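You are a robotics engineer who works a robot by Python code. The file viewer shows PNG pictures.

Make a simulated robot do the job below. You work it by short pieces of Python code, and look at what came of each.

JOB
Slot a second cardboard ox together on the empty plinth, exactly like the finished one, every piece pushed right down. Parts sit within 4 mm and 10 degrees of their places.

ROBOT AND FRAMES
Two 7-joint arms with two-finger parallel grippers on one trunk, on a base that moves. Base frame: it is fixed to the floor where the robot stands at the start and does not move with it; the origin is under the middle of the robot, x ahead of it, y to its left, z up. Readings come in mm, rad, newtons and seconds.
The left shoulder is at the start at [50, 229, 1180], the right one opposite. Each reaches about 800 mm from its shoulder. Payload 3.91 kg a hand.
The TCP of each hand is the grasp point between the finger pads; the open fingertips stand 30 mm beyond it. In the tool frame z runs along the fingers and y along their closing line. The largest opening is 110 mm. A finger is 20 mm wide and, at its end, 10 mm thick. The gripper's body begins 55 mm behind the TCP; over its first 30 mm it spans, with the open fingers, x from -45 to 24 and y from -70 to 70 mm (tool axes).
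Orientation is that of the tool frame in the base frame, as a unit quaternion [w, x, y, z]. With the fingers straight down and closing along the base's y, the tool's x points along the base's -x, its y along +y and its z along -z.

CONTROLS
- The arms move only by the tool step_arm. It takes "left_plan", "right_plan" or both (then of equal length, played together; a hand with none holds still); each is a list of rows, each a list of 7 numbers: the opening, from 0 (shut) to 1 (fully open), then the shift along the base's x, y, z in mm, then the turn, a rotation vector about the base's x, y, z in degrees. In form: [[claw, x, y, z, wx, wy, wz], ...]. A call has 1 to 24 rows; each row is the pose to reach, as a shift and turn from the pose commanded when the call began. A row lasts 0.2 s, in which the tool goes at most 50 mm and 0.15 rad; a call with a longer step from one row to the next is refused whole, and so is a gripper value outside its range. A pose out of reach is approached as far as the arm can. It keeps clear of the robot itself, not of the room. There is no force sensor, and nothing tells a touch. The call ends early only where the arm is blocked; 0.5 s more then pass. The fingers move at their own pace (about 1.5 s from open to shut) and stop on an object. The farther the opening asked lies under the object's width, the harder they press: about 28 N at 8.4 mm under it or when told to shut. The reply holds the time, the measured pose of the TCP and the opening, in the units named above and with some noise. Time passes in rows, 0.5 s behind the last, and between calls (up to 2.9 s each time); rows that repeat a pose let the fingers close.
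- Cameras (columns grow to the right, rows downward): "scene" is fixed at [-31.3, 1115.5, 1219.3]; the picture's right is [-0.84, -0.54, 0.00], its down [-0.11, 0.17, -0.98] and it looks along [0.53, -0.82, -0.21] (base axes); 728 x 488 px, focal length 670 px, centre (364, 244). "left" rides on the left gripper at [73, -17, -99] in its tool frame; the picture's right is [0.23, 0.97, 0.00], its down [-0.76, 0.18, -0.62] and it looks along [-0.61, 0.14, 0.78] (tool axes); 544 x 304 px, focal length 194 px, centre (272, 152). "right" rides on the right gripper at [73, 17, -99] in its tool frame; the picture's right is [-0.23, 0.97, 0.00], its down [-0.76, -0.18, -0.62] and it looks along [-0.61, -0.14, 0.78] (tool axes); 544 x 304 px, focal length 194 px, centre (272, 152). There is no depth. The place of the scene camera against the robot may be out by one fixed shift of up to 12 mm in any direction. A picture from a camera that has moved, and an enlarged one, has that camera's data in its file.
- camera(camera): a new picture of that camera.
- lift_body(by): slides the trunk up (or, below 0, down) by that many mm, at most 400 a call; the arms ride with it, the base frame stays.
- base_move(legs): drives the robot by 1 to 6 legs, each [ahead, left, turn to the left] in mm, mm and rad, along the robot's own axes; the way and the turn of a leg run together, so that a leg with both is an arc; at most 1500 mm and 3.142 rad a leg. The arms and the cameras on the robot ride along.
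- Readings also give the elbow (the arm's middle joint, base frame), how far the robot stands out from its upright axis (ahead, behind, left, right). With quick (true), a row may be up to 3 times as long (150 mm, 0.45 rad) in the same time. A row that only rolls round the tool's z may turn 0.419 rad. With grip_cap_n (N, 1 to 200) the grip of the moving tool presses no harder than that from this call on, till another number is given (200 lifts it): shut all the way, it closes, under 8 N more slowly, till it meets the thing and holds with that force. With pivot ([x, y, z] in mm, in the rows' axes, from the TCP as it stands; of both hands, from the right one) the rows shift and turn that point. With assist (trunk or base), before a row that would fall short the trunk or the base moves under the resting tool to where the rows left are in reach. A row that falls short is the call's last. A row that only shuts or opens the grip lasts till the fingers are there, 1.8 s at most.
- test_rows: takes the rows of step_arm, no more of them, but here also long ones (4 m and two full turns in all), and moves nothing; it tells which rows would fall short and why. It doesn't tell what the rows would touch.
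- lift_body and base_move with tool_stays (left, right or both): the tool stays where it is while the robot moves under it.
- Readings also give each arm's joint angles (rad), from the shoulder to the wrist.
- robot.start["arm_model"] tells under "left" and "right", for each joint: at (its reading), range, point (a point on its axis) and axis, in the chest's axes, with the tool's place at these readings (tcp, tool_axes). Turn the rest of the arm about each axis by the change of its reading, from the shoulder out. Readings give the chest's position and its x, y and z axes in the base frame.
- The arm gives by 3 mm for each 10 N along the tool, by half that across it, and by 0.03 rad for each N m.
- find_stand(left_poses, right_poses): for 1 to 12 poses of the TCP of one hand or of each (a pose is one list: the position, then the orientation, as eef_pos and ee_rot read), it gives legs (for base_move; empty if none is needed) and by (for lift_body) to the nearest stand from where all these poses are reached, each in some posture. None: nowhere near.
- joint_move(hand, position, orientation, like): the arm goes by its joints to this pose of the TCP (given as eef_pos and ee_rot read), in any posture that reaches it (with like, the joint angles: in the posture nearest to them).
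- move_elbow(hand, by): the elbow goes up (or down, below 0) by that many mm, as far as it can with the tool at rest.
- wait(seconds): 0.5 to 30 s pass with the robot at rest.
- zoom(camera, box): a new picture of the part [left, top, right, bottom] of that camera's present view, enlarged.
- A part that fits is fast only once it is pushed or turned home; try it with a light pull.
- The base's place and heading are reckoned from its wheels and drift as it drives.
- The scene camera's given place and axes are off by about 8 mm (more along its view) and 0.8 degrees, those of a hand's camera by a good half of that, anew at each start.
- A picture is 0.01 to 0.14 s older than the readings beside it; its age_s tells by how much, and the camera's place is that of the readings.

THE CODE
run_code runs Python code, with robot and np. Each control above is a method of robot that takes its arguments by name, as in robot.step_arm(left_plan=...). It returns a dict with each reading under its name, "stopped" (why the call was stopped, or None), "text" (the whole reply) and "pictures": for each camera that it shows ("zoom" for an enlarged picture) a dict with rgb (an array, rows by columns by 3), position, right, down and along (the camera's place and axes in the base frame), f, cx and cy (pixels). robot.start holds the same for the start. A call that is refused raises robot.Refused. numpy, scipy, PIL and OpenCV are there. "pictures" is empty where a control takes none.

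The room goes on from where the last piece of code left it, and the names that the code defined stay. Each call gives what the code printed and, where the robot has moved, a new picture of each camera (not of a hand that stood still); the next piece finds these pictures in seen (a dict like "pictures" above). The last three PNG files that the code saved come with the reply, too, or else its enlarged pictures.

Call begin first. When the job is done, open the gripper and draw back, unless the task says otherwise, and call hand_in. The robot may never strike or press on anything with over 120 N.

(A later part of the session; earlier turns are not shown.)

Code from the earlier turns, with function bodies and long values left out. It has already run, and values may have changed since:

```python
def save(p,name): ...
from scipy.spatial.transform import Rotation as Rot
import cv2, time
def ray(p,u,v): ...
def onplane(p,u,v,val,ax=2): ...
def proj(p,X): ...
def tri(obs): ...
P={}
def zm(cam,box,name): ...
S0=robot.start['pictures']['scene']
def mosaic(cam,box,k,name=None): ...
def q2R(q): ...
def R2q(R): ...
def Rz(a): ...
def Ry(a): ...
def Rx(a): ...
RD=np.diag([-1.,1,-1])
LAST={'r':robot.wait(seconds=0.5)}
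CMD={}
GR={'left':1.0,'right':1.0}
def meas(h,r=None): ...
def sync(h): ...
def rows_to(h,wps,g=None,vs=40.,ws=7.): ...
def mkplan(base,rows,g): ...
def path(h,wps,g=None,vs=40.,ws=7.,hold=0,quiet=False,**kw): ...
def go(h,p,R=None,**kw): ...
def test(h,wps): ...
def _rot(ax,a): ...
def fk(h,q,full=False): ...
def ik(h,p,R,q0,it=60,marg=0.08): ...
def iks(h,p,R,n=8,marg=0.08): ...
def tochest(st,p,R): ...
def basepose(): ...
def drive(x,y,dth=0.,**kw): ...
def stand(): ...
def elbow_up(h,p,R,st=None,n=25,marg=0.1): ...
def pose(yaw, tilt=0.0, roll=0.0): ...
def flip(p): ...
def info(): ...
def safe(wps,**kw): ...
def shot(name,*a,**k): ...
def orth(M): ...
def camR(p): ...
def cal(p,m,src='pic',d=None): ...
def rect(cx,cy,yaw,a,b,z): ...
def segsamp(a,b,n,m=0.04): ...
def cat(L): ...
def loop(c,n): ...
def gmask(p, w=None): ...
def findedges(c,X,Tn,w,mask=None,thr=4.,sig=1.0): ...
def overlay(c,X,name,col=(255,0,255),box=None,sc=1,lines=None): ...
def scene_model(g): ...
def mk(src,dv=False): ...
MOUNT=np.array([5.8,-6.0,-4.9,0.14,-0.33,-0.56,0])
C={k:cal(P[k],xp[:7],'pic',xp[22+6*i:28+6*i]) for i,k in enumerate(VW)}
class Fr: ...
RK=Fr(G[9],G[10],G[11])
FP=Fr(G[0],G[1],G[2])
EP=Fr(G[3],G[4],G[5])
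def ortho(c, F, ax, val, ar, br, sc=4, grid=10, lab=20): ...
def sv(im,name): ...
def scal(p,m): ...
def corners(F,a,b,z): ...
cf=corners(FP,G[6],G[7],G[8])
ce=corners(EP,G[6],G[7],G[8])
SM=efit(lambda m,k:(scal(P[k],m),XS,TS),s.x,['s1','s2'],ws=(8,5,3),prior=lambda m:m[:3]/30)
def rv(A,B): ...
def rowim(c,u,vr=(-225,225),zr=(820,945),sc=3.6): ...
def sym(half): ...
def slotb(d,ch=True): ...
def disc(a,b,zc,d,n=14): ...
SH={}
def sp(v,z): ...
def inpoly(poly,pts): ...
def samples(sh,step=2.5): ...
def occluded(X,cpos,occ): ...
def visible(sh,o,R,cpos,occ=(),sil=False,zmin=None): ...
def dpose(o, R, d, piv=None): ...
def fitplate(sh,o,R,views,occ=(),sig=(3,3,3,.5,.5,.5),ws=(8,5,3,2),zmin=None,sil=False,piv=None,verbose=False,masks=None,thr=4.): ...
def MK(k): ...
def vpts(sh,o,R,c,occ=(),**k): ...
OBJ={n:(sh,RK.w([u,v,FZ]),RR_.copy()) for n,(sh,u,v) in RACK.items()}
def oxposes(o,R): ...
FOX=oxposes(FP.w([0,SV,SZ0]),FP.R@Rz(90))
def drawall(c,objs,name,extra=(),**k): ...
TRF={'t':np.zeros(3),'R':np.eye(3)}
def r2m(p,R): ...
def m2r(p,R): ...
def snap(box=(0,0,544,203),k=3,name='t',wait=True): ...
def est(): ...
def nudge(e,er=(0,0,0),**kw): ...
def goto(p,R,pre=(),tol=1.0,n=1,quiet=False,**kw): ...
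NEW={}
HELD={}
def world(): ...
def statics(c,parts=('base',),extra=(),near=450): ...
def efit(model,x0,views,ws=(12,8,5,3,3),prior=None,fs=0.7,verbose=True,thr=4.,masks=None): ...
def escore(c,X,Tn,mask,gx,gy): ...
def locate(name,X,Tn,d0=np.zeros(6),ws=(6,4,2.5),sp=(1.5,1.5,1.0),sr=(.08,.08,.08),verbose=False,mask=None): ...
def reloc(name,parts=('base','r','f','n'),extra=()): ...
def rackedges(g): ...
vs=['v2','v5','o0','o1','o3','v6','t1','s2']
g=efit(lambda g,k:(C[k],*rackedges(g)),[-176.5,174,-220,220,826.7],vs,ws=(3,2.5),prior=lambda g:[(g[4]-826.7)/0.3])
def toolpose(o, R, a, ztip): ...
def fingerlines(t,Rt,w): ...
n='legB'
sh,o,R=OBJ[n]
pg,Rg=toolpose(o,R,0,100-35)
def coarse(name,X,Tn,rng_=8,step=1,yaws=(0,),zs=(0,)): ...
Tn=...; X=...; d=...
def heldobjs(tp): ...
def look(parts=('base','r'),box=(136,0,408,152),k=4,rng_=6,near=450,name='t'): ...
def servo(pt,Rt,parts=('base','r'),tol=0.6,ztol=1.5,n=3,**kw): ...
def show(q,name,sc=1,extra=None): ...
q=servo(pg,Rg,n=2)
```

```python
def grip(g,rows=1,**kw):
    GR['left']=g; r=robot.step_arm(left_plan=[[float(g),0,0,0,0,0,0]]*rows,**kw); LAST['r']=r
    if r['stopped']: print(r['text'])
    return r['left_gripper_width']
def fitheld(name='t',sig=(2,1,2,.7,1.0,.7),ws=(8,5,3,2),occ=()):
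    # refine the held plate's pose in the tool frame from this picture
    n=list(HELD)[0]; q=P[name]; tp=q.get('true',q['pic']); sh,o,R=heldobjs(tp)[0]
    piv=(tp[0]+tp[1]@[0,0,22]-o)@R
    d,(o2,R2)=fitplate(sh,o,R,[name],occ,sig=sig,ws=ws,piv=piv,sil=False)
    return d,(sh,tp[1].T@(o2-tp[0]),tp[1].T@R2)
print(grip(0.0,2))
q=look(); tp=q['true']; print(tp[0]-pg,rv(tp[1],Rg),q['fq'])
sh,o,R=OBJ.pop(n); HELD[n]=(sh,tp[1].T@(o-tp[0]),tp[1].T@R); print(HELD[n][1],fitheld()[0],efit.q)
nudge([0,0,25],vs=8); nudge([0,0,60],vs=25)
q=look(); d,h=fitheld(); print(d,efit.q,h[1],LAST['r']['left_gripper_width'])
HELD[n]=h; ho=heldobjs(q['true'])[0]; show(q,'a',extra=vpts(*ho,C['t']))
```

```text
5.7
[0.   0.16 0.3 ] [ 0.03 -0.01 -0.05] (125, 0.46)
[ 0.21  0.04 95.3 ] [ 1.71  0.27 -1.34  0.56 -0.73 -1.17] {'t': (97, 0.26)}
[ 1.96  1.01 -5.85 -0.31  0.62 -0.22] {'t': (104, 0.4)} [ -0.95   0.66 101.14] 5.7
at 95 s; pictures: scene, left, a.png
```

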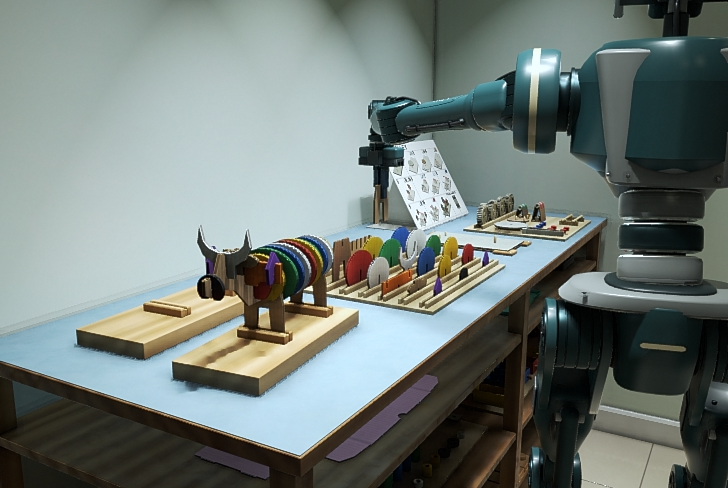

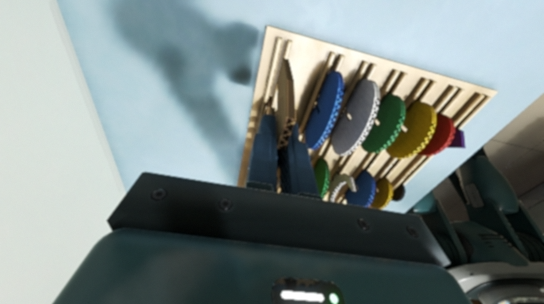

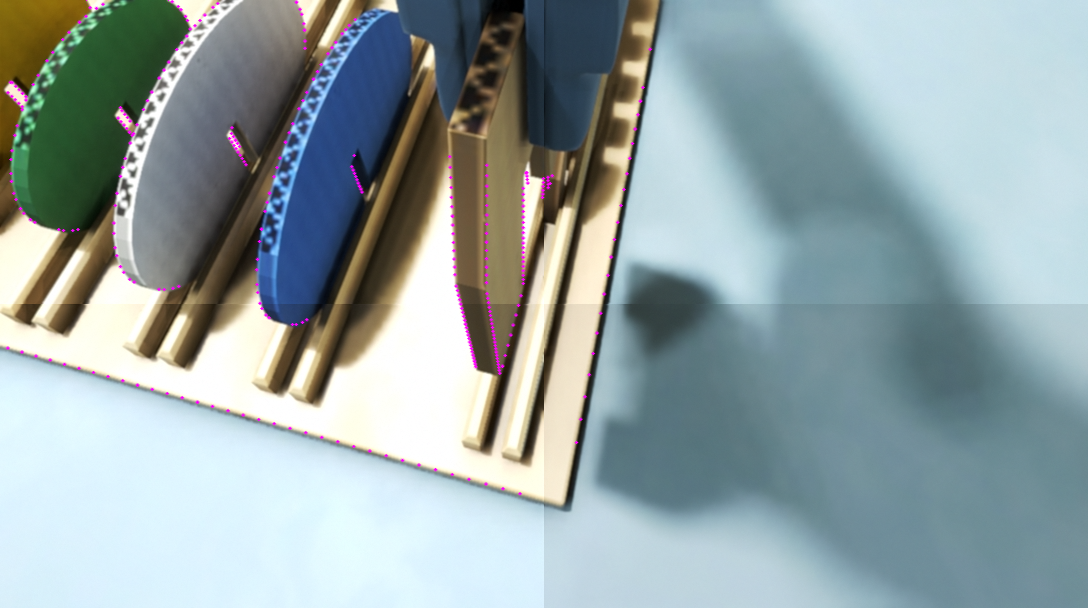

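```python
HELD[n]=(sh,tp[1].T@(o-tp[0]),tp[1].T@R)
SC=np.array(S0['position'])+SM[:3]
def sceneshot(center,half,k=6,name='s'):
    c0=scal(S0,SM); u,v=proj(c0,center); z=(center-c0['position'])@c0['along']; hw,hh=np.array(half)*670/z
    box=[max(0,u-hw),max(0,v-hh),min(728,u+hw),min(488,v+hh)]
    q=mosaic('scene',box,k); P[name]=q; C[name]=scal(q,SM); return q
def inspect(name='s',save_as='b'):
    LAST['r']=robot.wait(seconds=0.5); tp=est(); n=list(HELD)[0]; sh,o,R=heldobjs(tp)[0]; poly=SH[sh]
    ctr=o+R@[(poly[:,0].min()+poly[:,0].max())/2,0,poly[:,1].max()/2+12]
    sceneshot(ctr,(np.ptp(poly[:,0])/2+15,np.ptp(poly[:,1])/2+30),6,name); c=C[name]
    c['_im']=cv2.GaussianBlur(c['rgb'].astype(np.float32),(0,0),1.0)
    s=np.sign((SC-tp[0])@tp[1][:,1])
    # finger outline in the tool frame
    Xf,Tf=cat([segsamp([x,s*9,8],[x,s*9,25],12) for x in (-10,10)]+[segsamp([x,s*10,-35],[x,s*10,0],16) for x in (-10,10)]+[segsamp([-6,s*6,30],[6,s*6,30],14)])
    Xp,Tp,_=samples(sh); v=visible(sh,o,R,c['position'])
    Xt=(Xp@R.T+o-tp[0])@tp[1]; v&=~((np.abs(Xt[:,0])<14)&(Xt[:,2]<34)); piv=(tp[0]+tp[1]@[0,0,22]-o)@R
    def model(x,k):
        sft=tp[1]@[x[0],0,x[1]]; o2,R2=dpose(o+sft,R,np.array([x[2],0,x[3],0,x[4],0]),piv)
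        return c,np.vstack([Xf@tp[1].T+tp[0]+sft,Xp[v]@R2.T+o2]),np.vstack([Tf@tp[1].T,Tp[v]@R2.T])
    gy,gx=np.gradient(cv2.GaussianBlur(c['rgb'].astype(np.float32),(0,0),2.0),axis=(0,1)); m=np.zeros(c['rgb'].shape[:2],np.uint8)
    best=max((escore(*model([a,b,0,0,0],0),m,gx,gy),a,b) for a in np.arange(-7,7.1,.7) for b in np.arange(-7,7.1,.7))
    x=efit(model,[best[1],best[2],0,0,0],[name],ws=(8,5,3),prior=lambda x:x[2:]/[3,3,3],masks={name:m},verbose=False)
    print('inspect: cam shift',x[:2],'piece vs fingers: a %.2f z %.2f turn %.2f'%tuple(x[2:]),efit.q)
    if save_as: overlay(c,model(x,0)[1],save_as,sc=1.3)
    o2,R2=dpose(o,R,np.array([x[2],0,x[3],0,x[4],0]),piv)
    return x,(sh,tp[1].T@(o2-tp[0]),tp[1].T@R2)
t0,R0_=est()
goto([800,60,1170],pose(218),pre=[(np.array([t0[0],t0[1],1090]),R0_),(np.array([830,-150,1130]),pose(150))])
x,h=inspect()
```

```text
at [ 799.3    59.44 1168.09] err [-0.7  -0.56 -1.91] [ 0.23  0.25 -0.01] elbow z 1312.8 q [1.154, 2.347, -1.122, 1.569, -1.283, 1.716, 1.227]
inspect: cam shift [ 1.39 -2.07] piece vs fingers: a -0.30 z -0.00 turn 0.11 {'s': (214, 0.5)}
at 101 s; pictures: scene, left, b.png
```

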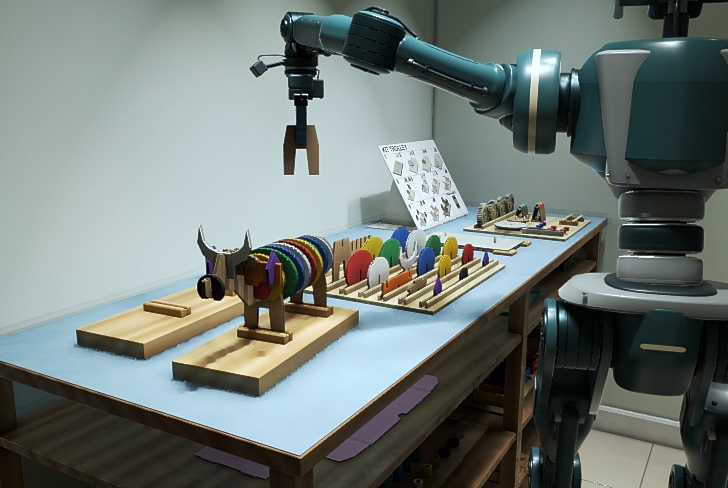

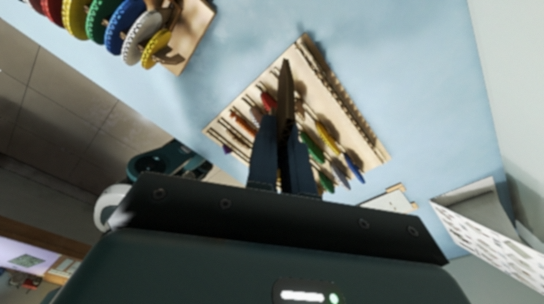

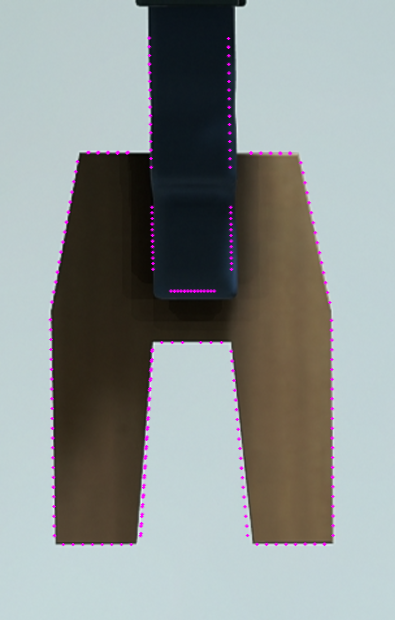

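```python
PZ=847.3
def tool_for(o,R):
    sh,oh,Rh=list(HELD.values())[0]; Rt=R@Rh.T; return o-Rt@oh,Rt
def square(h):
    # the pads set the plate's plane: keep only the in-plane part
    sh,o,R=h; th=np.arctan2(R[2,0],-R[0,0]); R2=np.array([[-np.cos(th),0,-np.sin(th)],[0,1,0],[np.sin(th),0,-np.cos(th)]]); return sh,np.array([o[0],0,o[2]]),R2
print(HELD[n][2],square(HELD[n])[2])
HELD[n]=square(h)
TO,TR_=EP.w([0,-113.8,PZ]),EP.R@Rz(180)
pt,Rt=tool_for(TO,TR_); print(pt,rv(Rt,pose(187.36)))
goto(pt+[0,0,35],Rt,pre=[(pt+[0,0,190],Rt)])
q=servo(pt+[0,0,22],Rt,parts=('base','f','r'),n=0,box=(0,0,544,152)); print(q['true'][0]-pt)
show(q,'a',sc=0.7,extra=vpts(*heldobjs(q['true'])[0],C['t']))
sv(ortho(C['t'],EP,2,861.5,(-140,-90),(-55,55),10,5,10),'b')
```

```text
[[-1.  0. -0.]
 [ 0.  1. -0.]
 [ 0. -0. -1.]] [[-1.  0. -0.]
 [ 0.  1.  0.]
 [ 0.  0. -1.]]
[893.38 212.24 942.6 ] [-0.02  0.13  0.  ]
at [894.34 212.7  976.63] err [ 0.96  0.46 -0.97] [-0.22  0.15 -0.01] elbow z 1214.4 q [1.564, 2.066, -1.824, 0.731, -1.37, 1.408, 0.03]
 servo err [ 1.47  0.25 11.16] [-0.15  0.23  0.02] d [ 0.69 -0.17 -0.8 ] (121, 0.1)
[ 1.47  0.25 33.16]
at 105 s; pictures: scene, left, a.png, b.png
```

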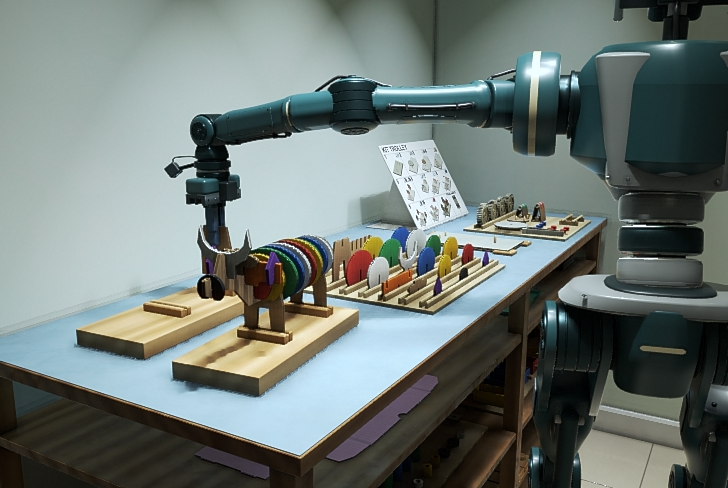

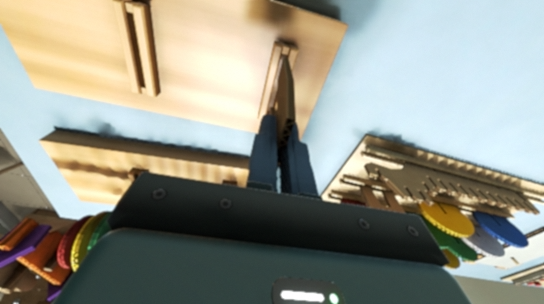

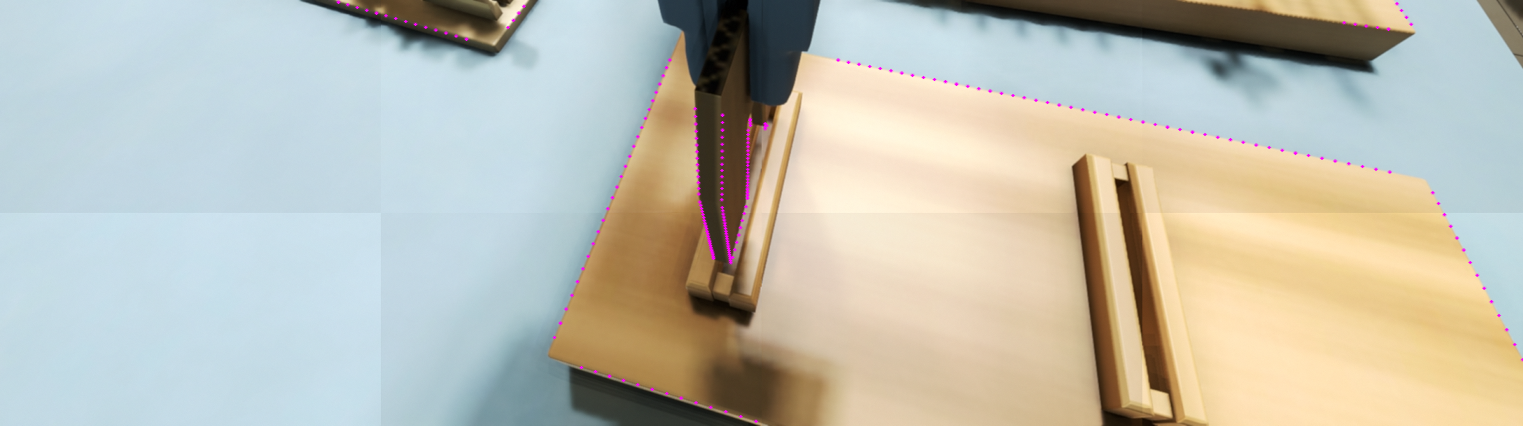

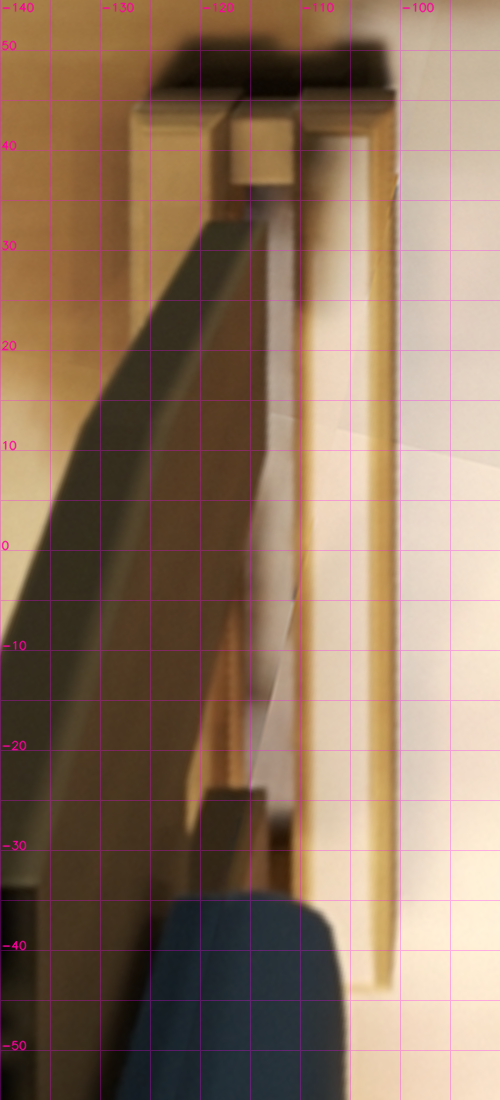

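```python
PB=dict(parts=('base','f','r'),box=(68,0,476,152))
nudge(pt+[0,0,18]-q['true'][0],vs=8)
q=servo(pt+[0,0,18],Rt,tol=0.4,ztol=1.5,n=4,**PB)
e=pt+[0,0,6]-q['true'][0]; nudge(e,vs=3)
q=look(**PB); print('rel',q['true'][0]-pt,rv(q['true'][1],Rt),q['d'],q['fq'],q['w'])
show(q,'a',extra=vpts(*heldobjs(q['true'])[0],C['t']))
```

```text
servo err [-0.02 -1.4  -2.63] [-0.16  0.12  0.05] d [-0.55  0.01 -1.53] (85, 0.06)
 servo err [ 0.47  0.05 -0.21] [0.19 0.52 0.06] d [ 1.23  0.75 -2.06] (88, 0.08)
 servo err [ 0.6   1.18 -0.34] [ 0.06 -0.21  0.07] d [ 0.83  0.79 -1.15] (86, 0.1)
 servo err [-0.05  0.53  0.67] [ 0.15 -0.23  0.05] d [ 0.81  0.31 -0.96] (80, 0.07)
 servo err [ 0.92 -0.14  0.55] [-0.2   0.3   0.04] d [ 1.3   0.95 -1.6 ] (84, 0.09)
rel [-0.26 -0.4  10.95] [ 0.05  0.28 -0.03] [ 1.7   0.96 -0.54  0.02  0.    0.11] (77, 0.04) 5.7
at 112 s; pictures: scene, left, a.png
```

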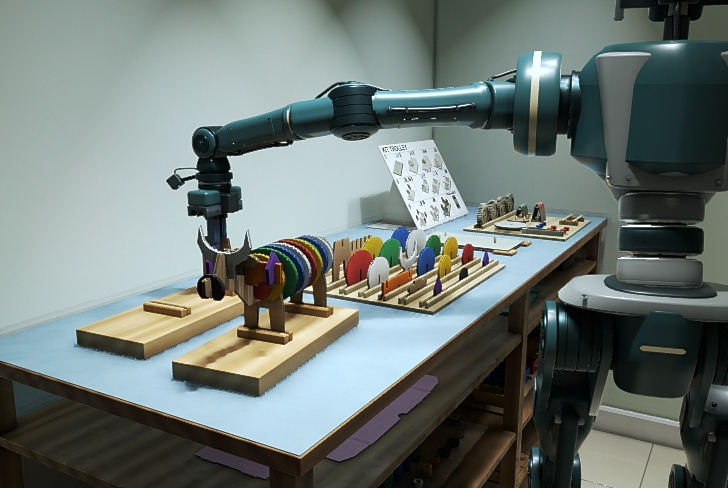

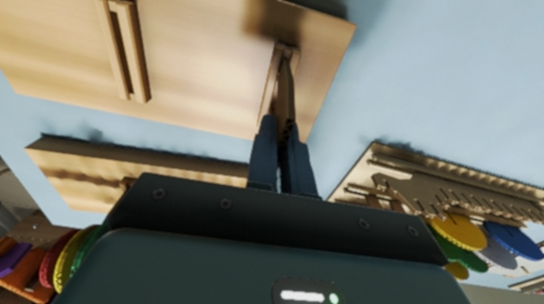

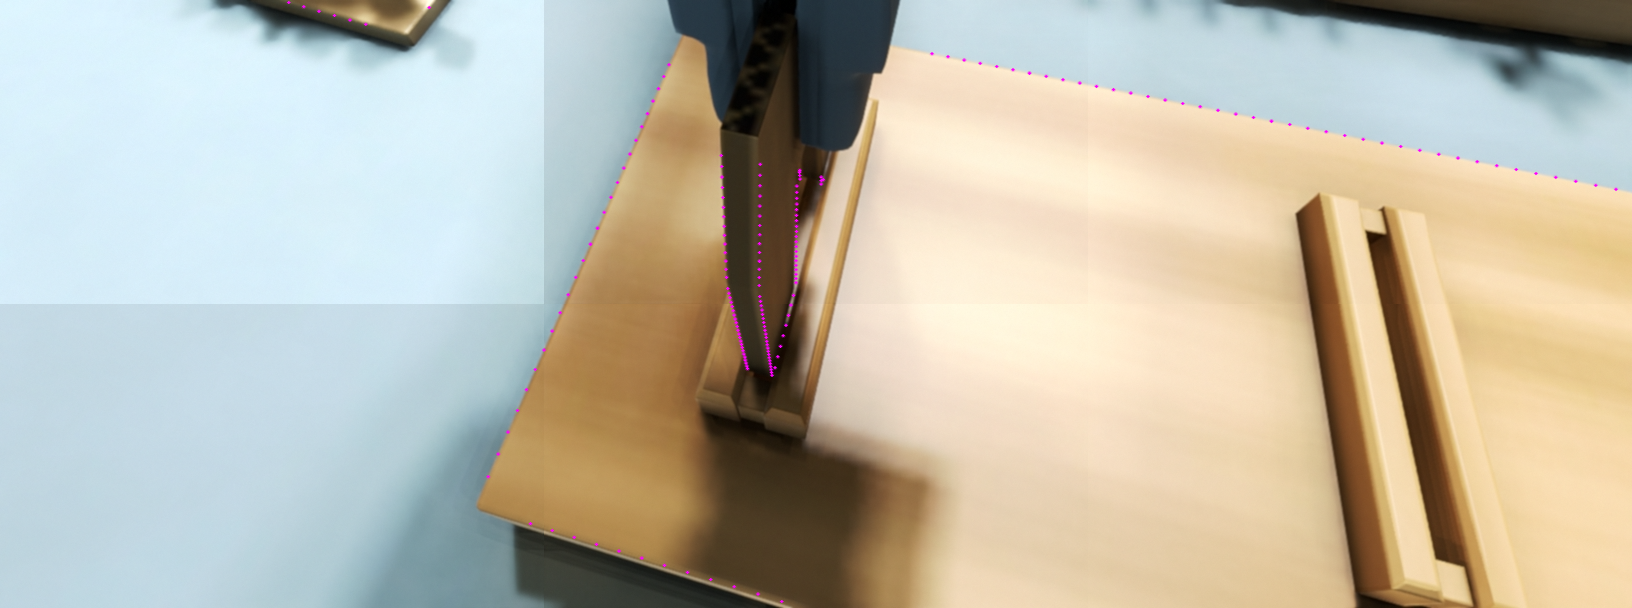

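```python
sceneshot(EP.w([0,-113.8,870]),(90,60)); overlay(C['s'],vpts(*heldobjs(q['true'])[0],C['s']),'b',sc=2)
q2=snap((240,35,330,135),6,'t2'); sv(cv2.resize(q2['rgb'],None,fx=1.6,fy=1.6,interpolation=cv2.INTER_CUBIC),'a')
print(LAST['r']['left_eef_pos'],CMD['left'][0],rv(meas('left')[1],CMD['left'][1]))
```

```text
[892.4, 212.0, 953.8] [892.17 211.38 951.44] [ 0.25  0.21 -0.01]
at 113 s; pictures: scene, b.png, a.png
```

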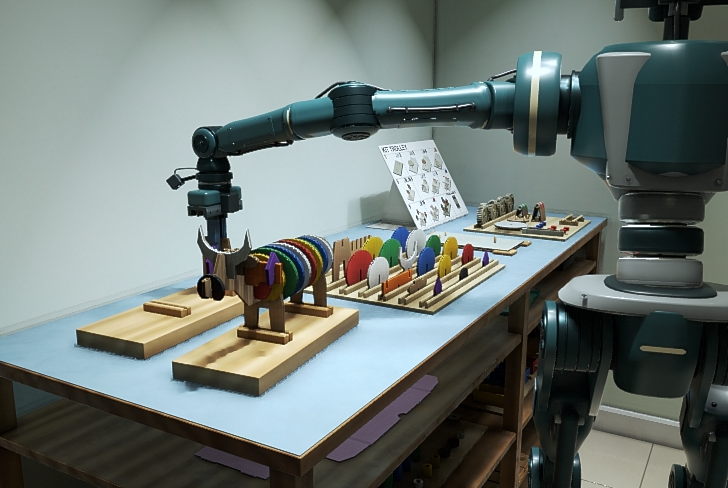

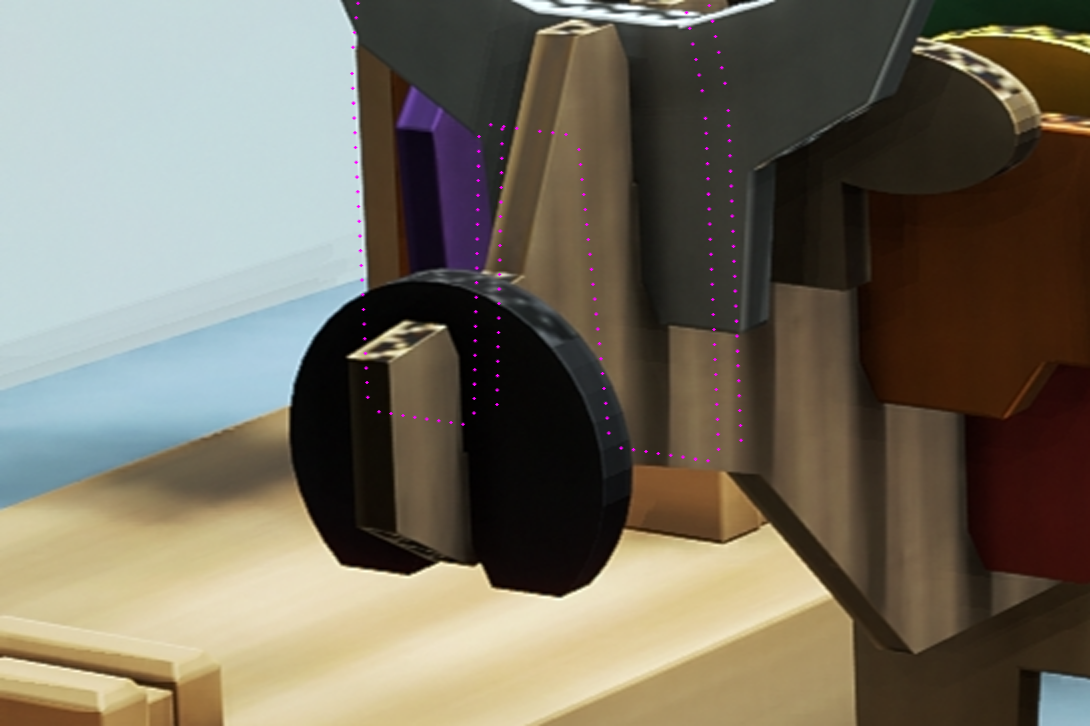

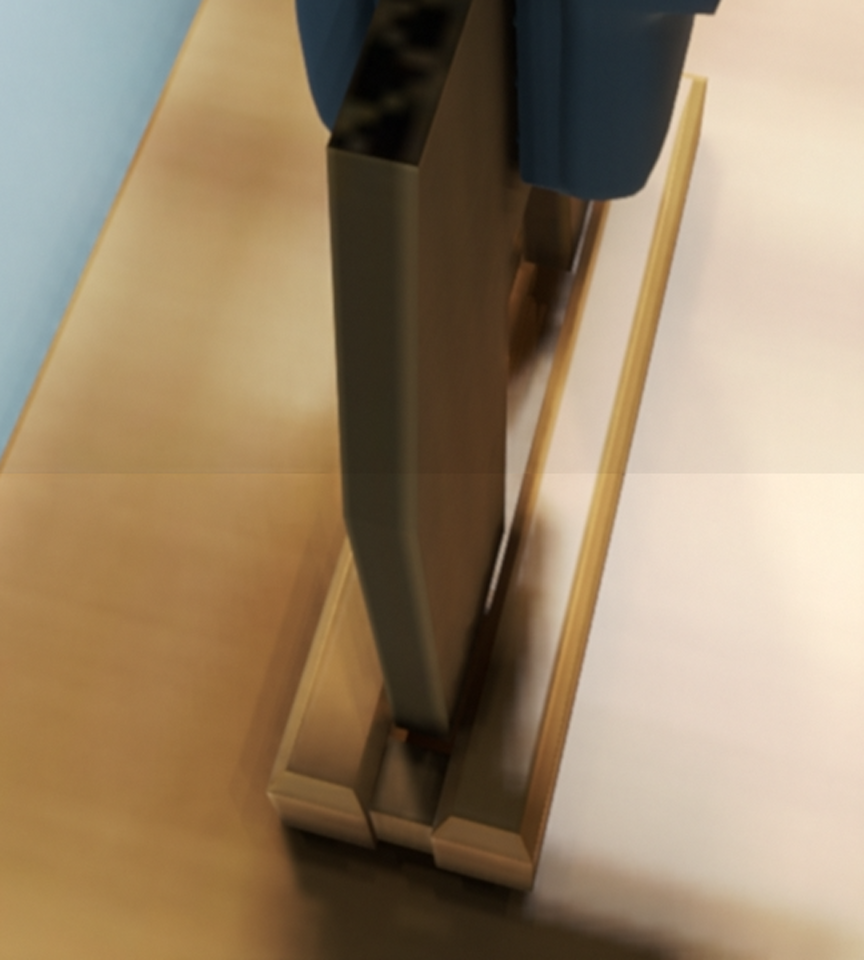

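```python
U=EP.R[:,0];V=EP.R[:,1];Z=np.array([0,0,1.])
def rel(q,pt): return (q['true'][0]-pt)@EP.R
nudge(3.3*Z,vs=2); nudge(2.5*U,vs=0.7)
q=look(**PB); print('rel',rel(q,pt),rv(q['true'][1],Rt),q['d'][:3],q['fq'])
nudge(-1.5*U-4*Z,vs=1.5)
q=look(**PB); print('rel',rel(q,pt),rv(q['true'][1],Rt),q['d'][:3],q['fq'])
q2=snap((240,35,330,135),6,'t2'); sv(q2['rgb'],'a')
```

```text
rel [0.89 0.01 9.93] [-0.18  0.62  0.1 ] [-0.32  0.79 -1.02] (83, 0.11)
rel [-0.43 -0.88  4.94] [0.04 0.29 0.07] [-1.66 -0.32 -1.38] (78, 0.06)
at 118 s; pictures: scene, left, a.png
```

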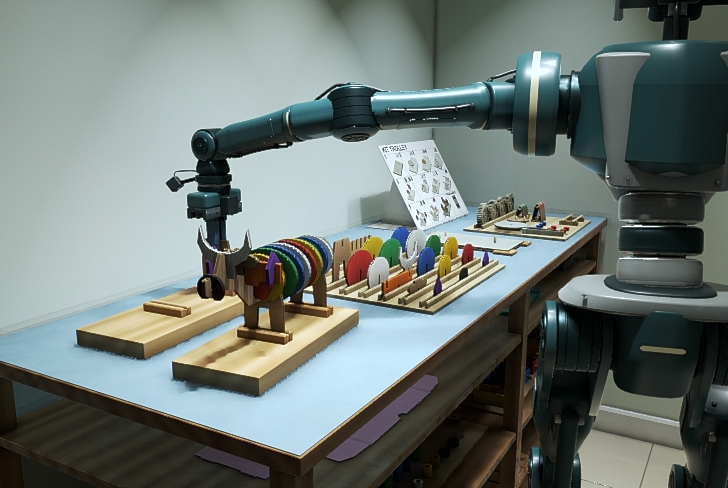

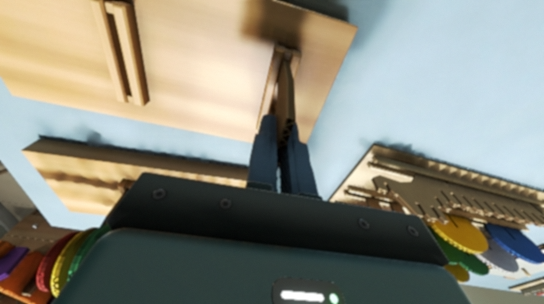

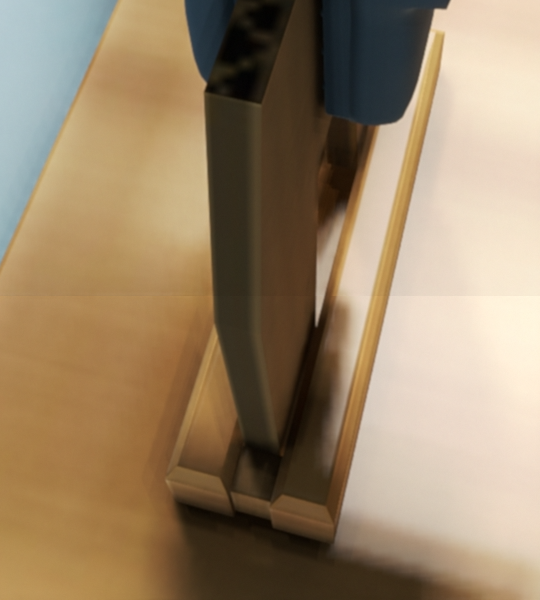

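```python
cz=5.3
for dz,dv in ((-3,0.6),(-3,0),(-2.5,0),(-2.5,0)):
    nudge(dz*Z+dv*V,vs=1.5); cz+=dz
    q=look(**PB); print('cmd',cz,'rel',rel(q,pt),rv(q['true'][1],Rt),q['d'][:3],q['fq'],q['w'])
q2=snap((240,35,330,135),6,'t2'); sv(q2['rgb'],'a')
```

```text
cmd 2.3 rel [ 0.82 -0.68  2.7 ] [0.   0.63 0.03] [ 0.92  0.55 -0.77] (77, 0.07) 5.7
cmd -0.7000000000000002 rel [ 1.08 -0.12 -0.  ] [-0.34  0.77 -0.01] [-0.62 -0.05 -0.91] (75, 0.09) 5.7
cmd -3.2 rel [ 0.22 -0.19 -1.17] [-0.17  0.18  0.02] [-0.6   1.1  -0.65] (70, 0.07) 5.7
cmd -5.7 rel [ 0.27  0.21 -1.27] [-0.38  0.15 -0.05] [ 1.8   0.52 -1.11] (67, 0.07) 5.7
at 123 s; pictures: scene, left, a.png
```

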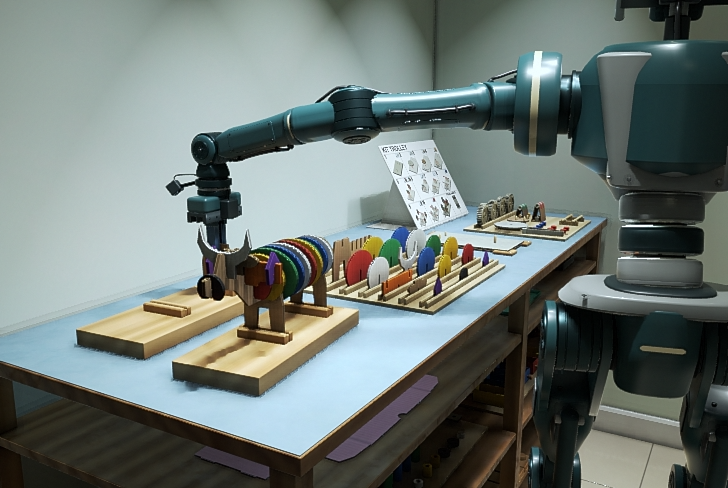

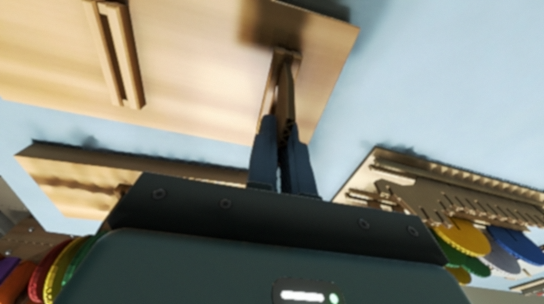

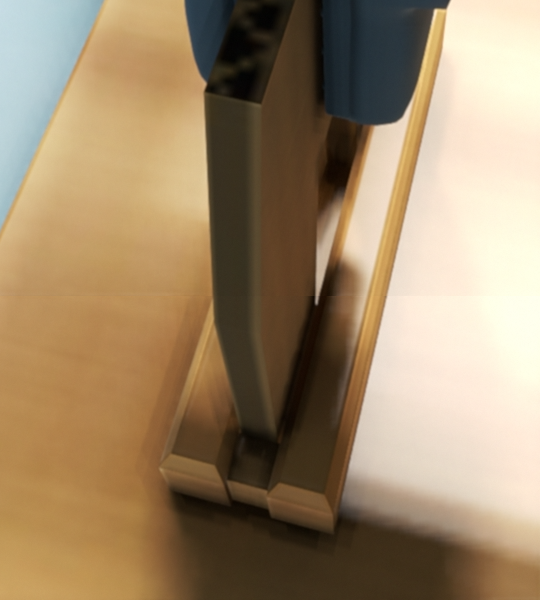

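```python
for dz in (5.5,2.0,-7):
    nudge(dz*Z,vs=1.5); cz+=dz
    q=look(**PB); print('cmd',cz,'rel',rel(q,pt),rv(q['true'][1],Rt),q['d'][:3],q['fq'],q['w'])
sv(q['rgb'][::3,::3],'a')
```

```text
cmd -0.20000000000000018 rel [ 0.13 -0.48 -1.23] [-0.32  0.73  0.04] [-1.    1.4  -0.88] (75, 0.06) 5.7
cmd 1.7999999999999998 rel [ 0.76 -0.3   1.61] [-0.19  0.57 -0.01] [ 0.53  1.87 -0.66] (77, 0.07) 5.7
cmd -5.2 rel [ 0.96  0.55 -0.13] [-0.12 -0.05  0.11] [1.19 1.04 0.21] (68, 0.05) 5.7
at 128 s; pictures: scene, a.png
```

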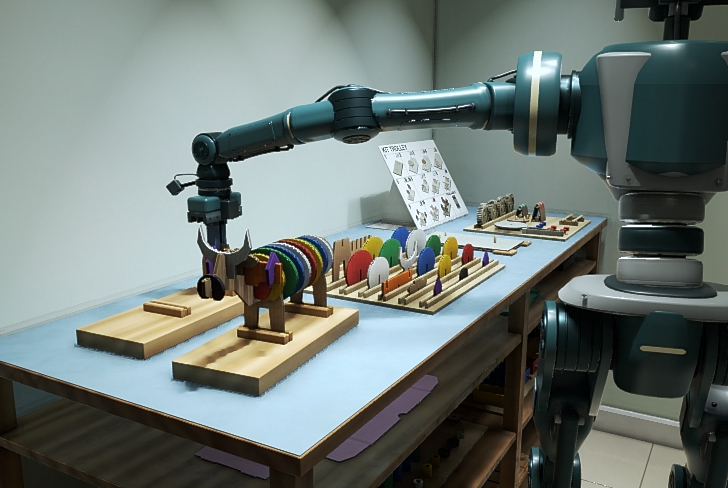

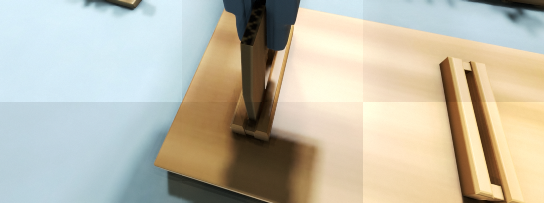

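```python
nudge(3.5*Z,vs=2); print(grip(16/110)); NEW[n]=(HELD[n][0],TO.copy(),TR_.copy()); HELD.clear()
nudge(45*Z,vs=12); nudge(40*Z,g=1.0)
goto([850,170,1030],pose(215,10)); q=look(parts=('base',),box=(0,0,544,203),k=3,name='n1'); print(q['d'],q['fq'])
d,(o2,R2)=fitplate(*NEW[n],['n1'],zmin=864,sig=(1,1,3,1,.3,.3),piv=(0,0,0),verbose=True); print(d,EP.l(o2))
d,(o3,R3)=fitplate(*FOX[n],['n1'],[x for m,x in FOX.items() if m!=n],zmin=864,sig=(.3,.3,3,.3,.3,.3),verbose=True); print(d,FP.l(o3))
show(q,'a',extra=np.vstack([vpts('leg',o2,R2,C['n1'],zmin=864),vpts('leg',o3,R3,C['n1'],[x for m,x in FOX.items() if m!=n],zmin=864)]))
```

```text
15.6
at [ 850.15  172.11 1030.7 ] err [0.15 2.11 0.7 ] [ 0.31 -0.2  -0.07] elbow z 1248.2 q [1.374, 2.18, -1.621, 0.991, -1.258, 1.593, 0.656]
[ 0.24  0.08  0.96 -0.01 -0.01  0.08] (189, 0.18)
{'n1': (78, 0.23)}
[-0.36  0.75  0.45  0.31  0.23  0.04] [   0.36 -114.55  847.75]
{'n1': (22, 1.52)}
[-0.02 -0.42 -0.25  0.33 -0.02 -0.27] [  -0.02 -114.22  848.05]
at 134 s; pictures: scene, left, a.png
```

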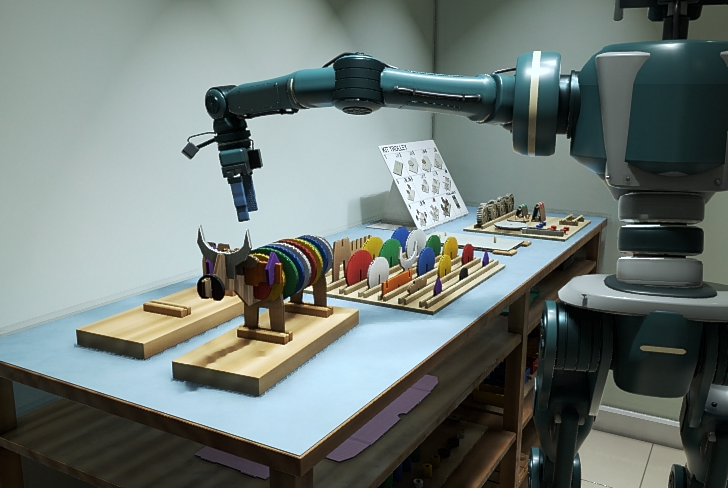

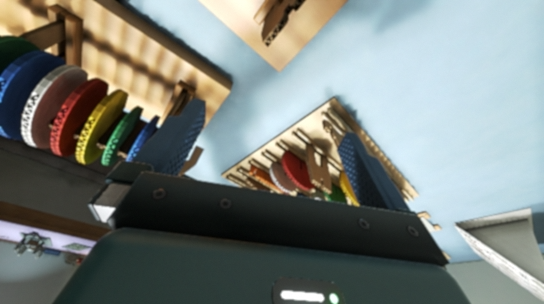

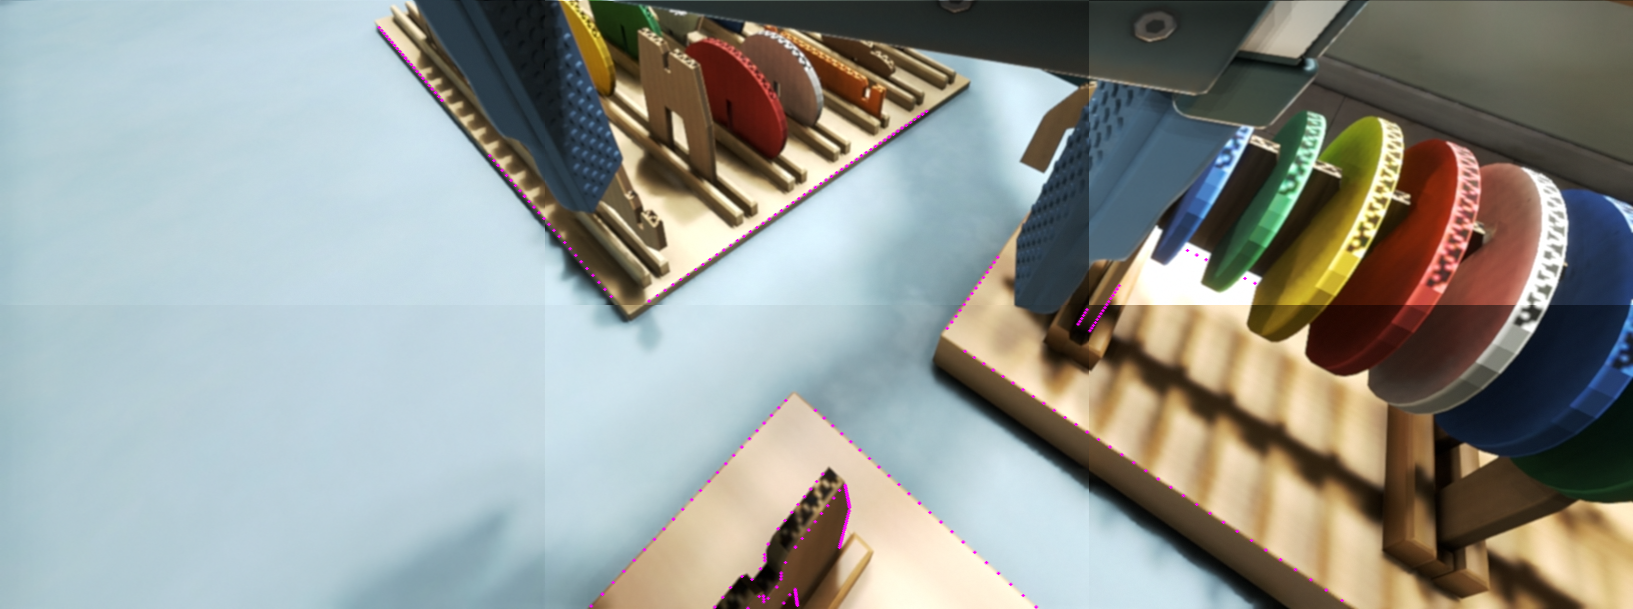

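```python
goto([790,0,1150],pose(180),pre=[([850,150,1150],pose(200))],n=0)
r=drive(141,56); print(stand())
goto([760,20,1110],pose(182,-5),n=0)
q=snap(); X,Tn=statics(C['t'],('base','r','f'),near=600); d0=coarse('t',X,Tn,12,1.5,yaws=np.arange(-1.5,1.51,.5)); print(coarse.top[:3])
d=locate('t',X,Tn,d0,ws=(4,2.5,2),sp=(2,2,1.5),sr=(.1,.1,.4),verbose=True); print(d,'true-raw',q['true'][0]-q['raw'][0],rv(q['true'][1],q['raw'][1]))
q['X']=X; show(q,'a')
```

```text
at [ 791.36   -4.25 1149.87] err [ 1.36 -4.25 -0.13] [ 0.04 -0.19  0.29] elbow z 1298.5 q [1.162, 2.257, -1.094, 1.688, -1.302, 1.688, 0.768]
None [142.9, 54.4, -1.252] [140.8, 55.7, 1219.5] -71.74081010880495
(np.float64(140.8), np.float64(55.7), np.float64(-71.74081010880495), np.float64(1219.5))
at [ 759.98   19.29 1110.42] err [-0.02 -0.71  0.42] [0.33 0.21 0.01] elbow z 1290.2 q [1.094, 2.091, -1.054, 1.913, -1.401, 1.555, 1.171]
[[17398.05     0.       0.       0.       0.  ]
 [17098.44    -1.5      0.       0.       0.  ]
 [16865.4     -1.5      1.5      0.       0.  ]]
{'t': (1646, 0.68)}
[-0.91 -0.02  0.95 -0.   -0.06 -0.04] true-raw [-1.21  0.38  0.95] [-0.   -0.06 -0.04]
at 140 s; pictures: scene, right, left, a.png
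```

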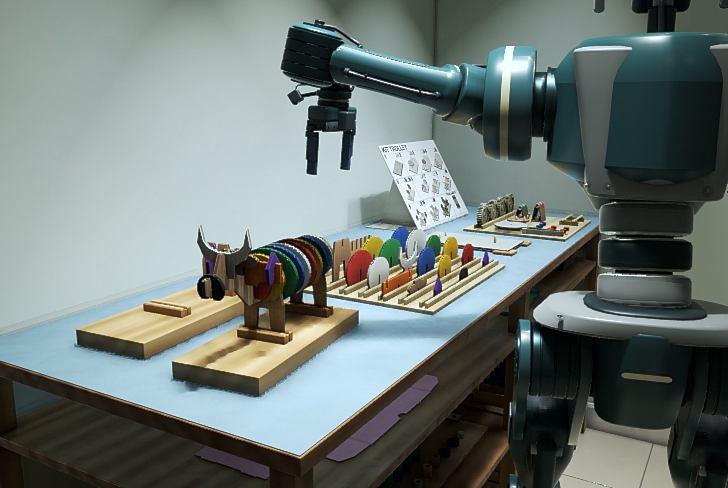

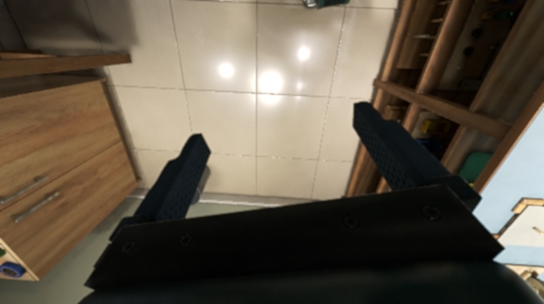

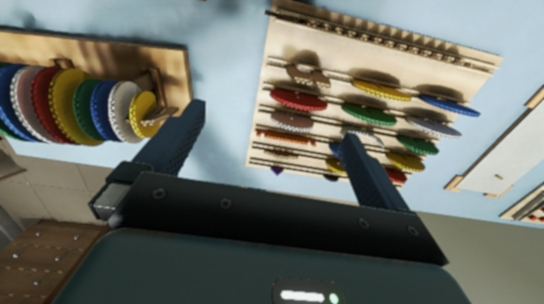

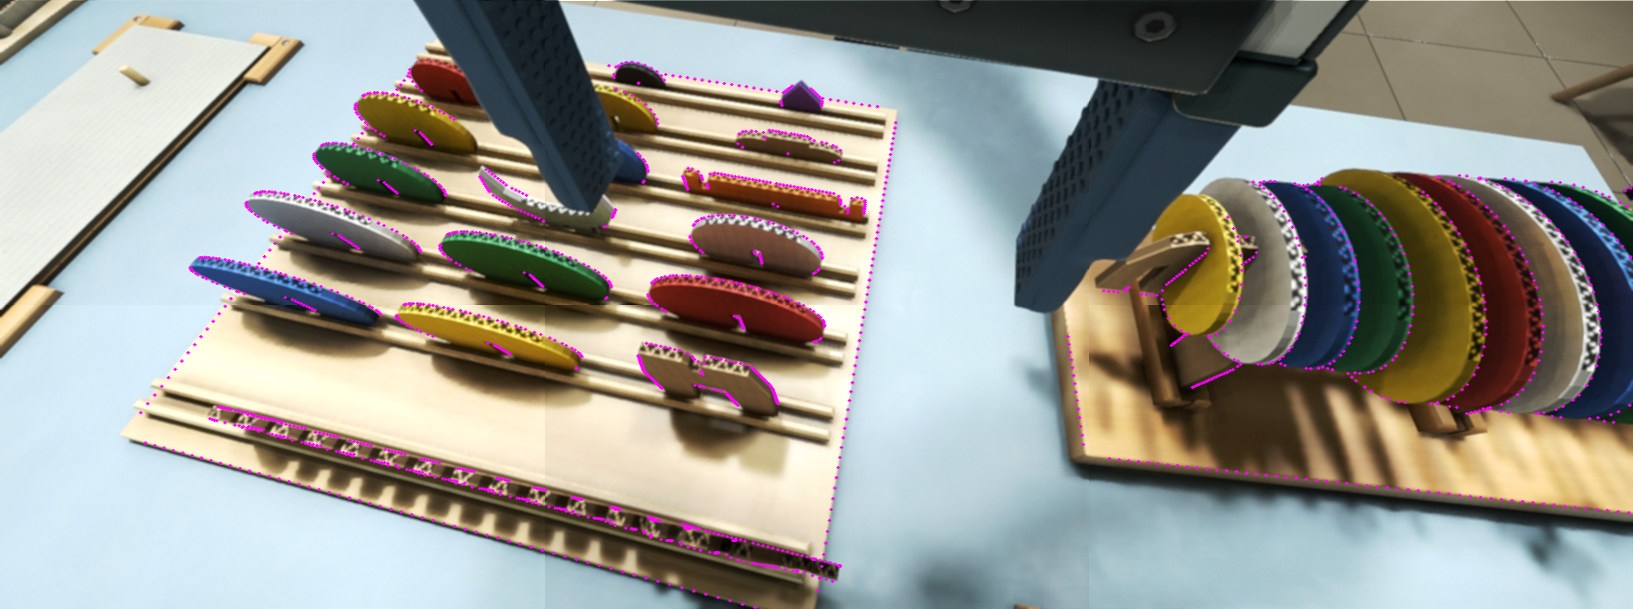

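```python
def servo(pt,Rt,tol=(1.5,0.7,1.2),n=3,rtol=0.45,gain=0.85,verbose=True,**kw):
    for i in range(n+1):
        q=look(**kw); e=pt-q['true'][0]; er=rv(Rt,q['true'][1]); et=e@Rt
        if verbose: print(' servo err',-e,-er,'d',q['d'][:3],q['fq'])
        if (np.all(np.abs(et)<tol) and np.abs(er).max()<rtol) or i==n: break
        if np.abs(e).max()>12: raise RuntimeError('big')
        nudge(e*gain,0.7*er*(np.abs(er)>0.3))
    return q
RB=dict(parts=('base','r'),box=(136,0,408,152))
def pick(n,a,ztip,ztop=None,op=24,flipyaw=False):
    sh,o,R=OBJ[n]; ztop=SH[sh][:,1].max() if ztop is None else ztop
    pg,Rg=toolpose(o,R@Rz(180) if flipyaw else R,-a if flipyaw else a,ztip); hov=ztop-ztip+15
    t0,R0_=est(); zt=max(1080,t0[2]); mid=(t0+pg)/2; mid[2]=zt
    Rm=Rot.from_rotvec(np.radians(rv(Rg,R0_))/2).as_matrix()@R0_
    goto(pg+[0,0,hov+10],Rg,pre=[(np.r_[t0[:2],zt],R0_),(mid,Rm),(np.r_[pg[:2],1060],Rg)],g=op/110,n=0,quiet=True)
    q=look(rng_=9,**RB); e=pg+[0,0,hov]-q['true'][0]; print(' hover err',-e,q['d'][:3],q['fq'])
    nudge(e,0.7*rv(Rg,q['true'][1]))
    q=servo(pg+[0,0,hov],Rg,tol=(3,2,3),n=2,**RB)
    nudge(pg-q['true'][0],vs=12)
    q=servo(pg,Rg,n=3,**RB)
    w=grip(0.0,2); q=look(**RB); tp=q['true']; print(' gripped',w,(tp[0]-pg)@Rg,rv(tp[1],Rg),q['fq'])
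    if not 4.5<w<7: raise RuntimeError('bad grip')
    P['g']=q; OBJ.pop(n); HELD[n]=square2((sh,tp[1].T@(o-tp[0]),tp[1].T@R))
    nudge([0,0,22],vs=7); nudge([0,0,50],vs=25); print(' lifted w',LAST['r']['left_gripper_width'],HELD[n][1],'elbow',LAST['r']['left_elbow'])
def square2(h):
    sh,o,R=h; s=np.sign(R[1,1]); y=np.array([0,s,0.]); x=R[:,0]*[1,0,1]; x/=np.linalg.norm(x); return sh,np.array([o[0],0,o[2]]),np.array([x,y,np.cross(x,y)]).T
def inspect(name='s',save_as='b'):
    LAST['r']=robot.wait(seconds=0.5); tp=est(); n=list(HELD)[0]; sh,o,R=heldobjs(tp)[0]; poly=SH[sh]
    ctr=o+R@[(poly[:,0].min()+poly[:,0].max())/2,0,poly[:,1].max()/2+15]
    sceneshot(ctr,(np.ptp(poly[:,0])/2+15,np.ptp(poly[:,1])/2+35),6,name); c=C[name]
    c['_im']=cv2.GaussianBlur(c['rgb'].astype(np.float32),(0,0),1.0)
    s=np.sign((SC-tp[0])@tp[1][:,1])
    Xf,Tf=cat([segsamp([x,s*7,8],[x,s*7,25],16) for x in (-10.8,10.8)]+[segsamp([x,s*7,-30],[x,s*7,0],24) for x in (-11,11)]+[segsamp([-7,s*7,31],[7,s*7,31],20)])
    Xp,Tp,_=samples(sh); v=visible(sh,o,R,c['position'],sil=True)
    Xt=(Xp@R.T+o-tp[0])@tp[1]; v&=~((np.abs(Xt[:,0])<14)&(Xt[:,2]<34)); piv=(tp[0]+tp[1]@[0,0,22]-o)@R
    def model(x,k):
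        sft=tp[1]@[x[0],0,x[1]]; o2,R2=dpose(o+sft,R,np.array([x[2],0,x[3],0,x[4],0]),piv)
        return c,np.vstack([Xf@tp[1].T+tp[0]+sft,Xp[v]@R2.T+o2]),np.vstack([Tf@tp[1].T,Tp[v]@R2.T])
    gy,gx=np.gradient(cv2.GaussianBlur(c['rgb'].astype(np.float32),(0,0),2.0),axis=(0,1)); m=np.zeros(c['rgb'].shape[:2],np.uint8)
    best=max((escore(*model([a,b,0,0,0],0),m,gx,gy),a,b) for a in np.arange(-7,7.1,.7) for b in np.arange(-7,7.1,.7))
    x=efit(model,[best[1],best[2],0,0,0],[name],ws=(8,5,3),prior=lambda x:x[2:]/[3,3,3],masks={name:m},verbose=False,thr=2.5)
    print('inspect: cam shift',x[:2],'piece vs fingers: a %.2f z %.2f turn %.2f'%tuple(x[2:]),efit.q)
    if save_as: overlay(c,model(x,0)[1],save_as,sc=1.3)
    o2,R2=dpose(o,R,np.array([x[2],0,x[3],0,x[4],0]),piv)
    return x,(sh,tp[1].T@(o2-tp[0]),tp[1].T@R2)
IP=np.array([830.,120,1150]); IY=float(np.degrees(np.arctan2(*(SC-IP)[1::-1])))+90; print(IY)
def toinspect():
    t0,R0_=est(); mid=(t0+IP)/2; mid[2]=1130; mid[0]=max(mid[0],700)
    goto(IP,pose(IY),pre=[(np.r_[t0[:2],1090],R0_),(mid,pose((93+IY)/2))],n=0,quiet=True)
n='legA'; pick(n,0,65); toinspect(); x,h=inspect()
```

```text
221.25227422254503
 hover err [ 0.41 -1.76  4.86] [ 0.22 -0.45  0.26] (388, 0.76)
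 servo err [-0.37 -0.78  0.88] [ 0.07 -0.18 -0.14] d [ 1.23 -0.5  -0.27] (390, 0.76)
 servo err [-0.58  0.51  1.39] [ 0.02 -0.24 -0.23] d [-0.34 -0.67 -0.13] (236, 0.89)
 servo err [0.2  0.98 0.08] [ 0.08 -0.18 -0.27] d [ 0.81 -2.37 -0.71] (224, 0.74)
 gripped 5.9 [-0.97 -0.18 -0.16] [ 0.1  -0.18 -0.26] (220, 0.79)
 lifted w 5.9 [ 1.12  0.   95.16] elbow [649.3, 224.4, 1257.6]
inspect: cam shift [-0.36 -0.73] piece vs fingers: a -0.45 z 0.06 turn -0.11 {'s': (249, 0.51)}
at 157 s; pictures: scene, left, b.png
```

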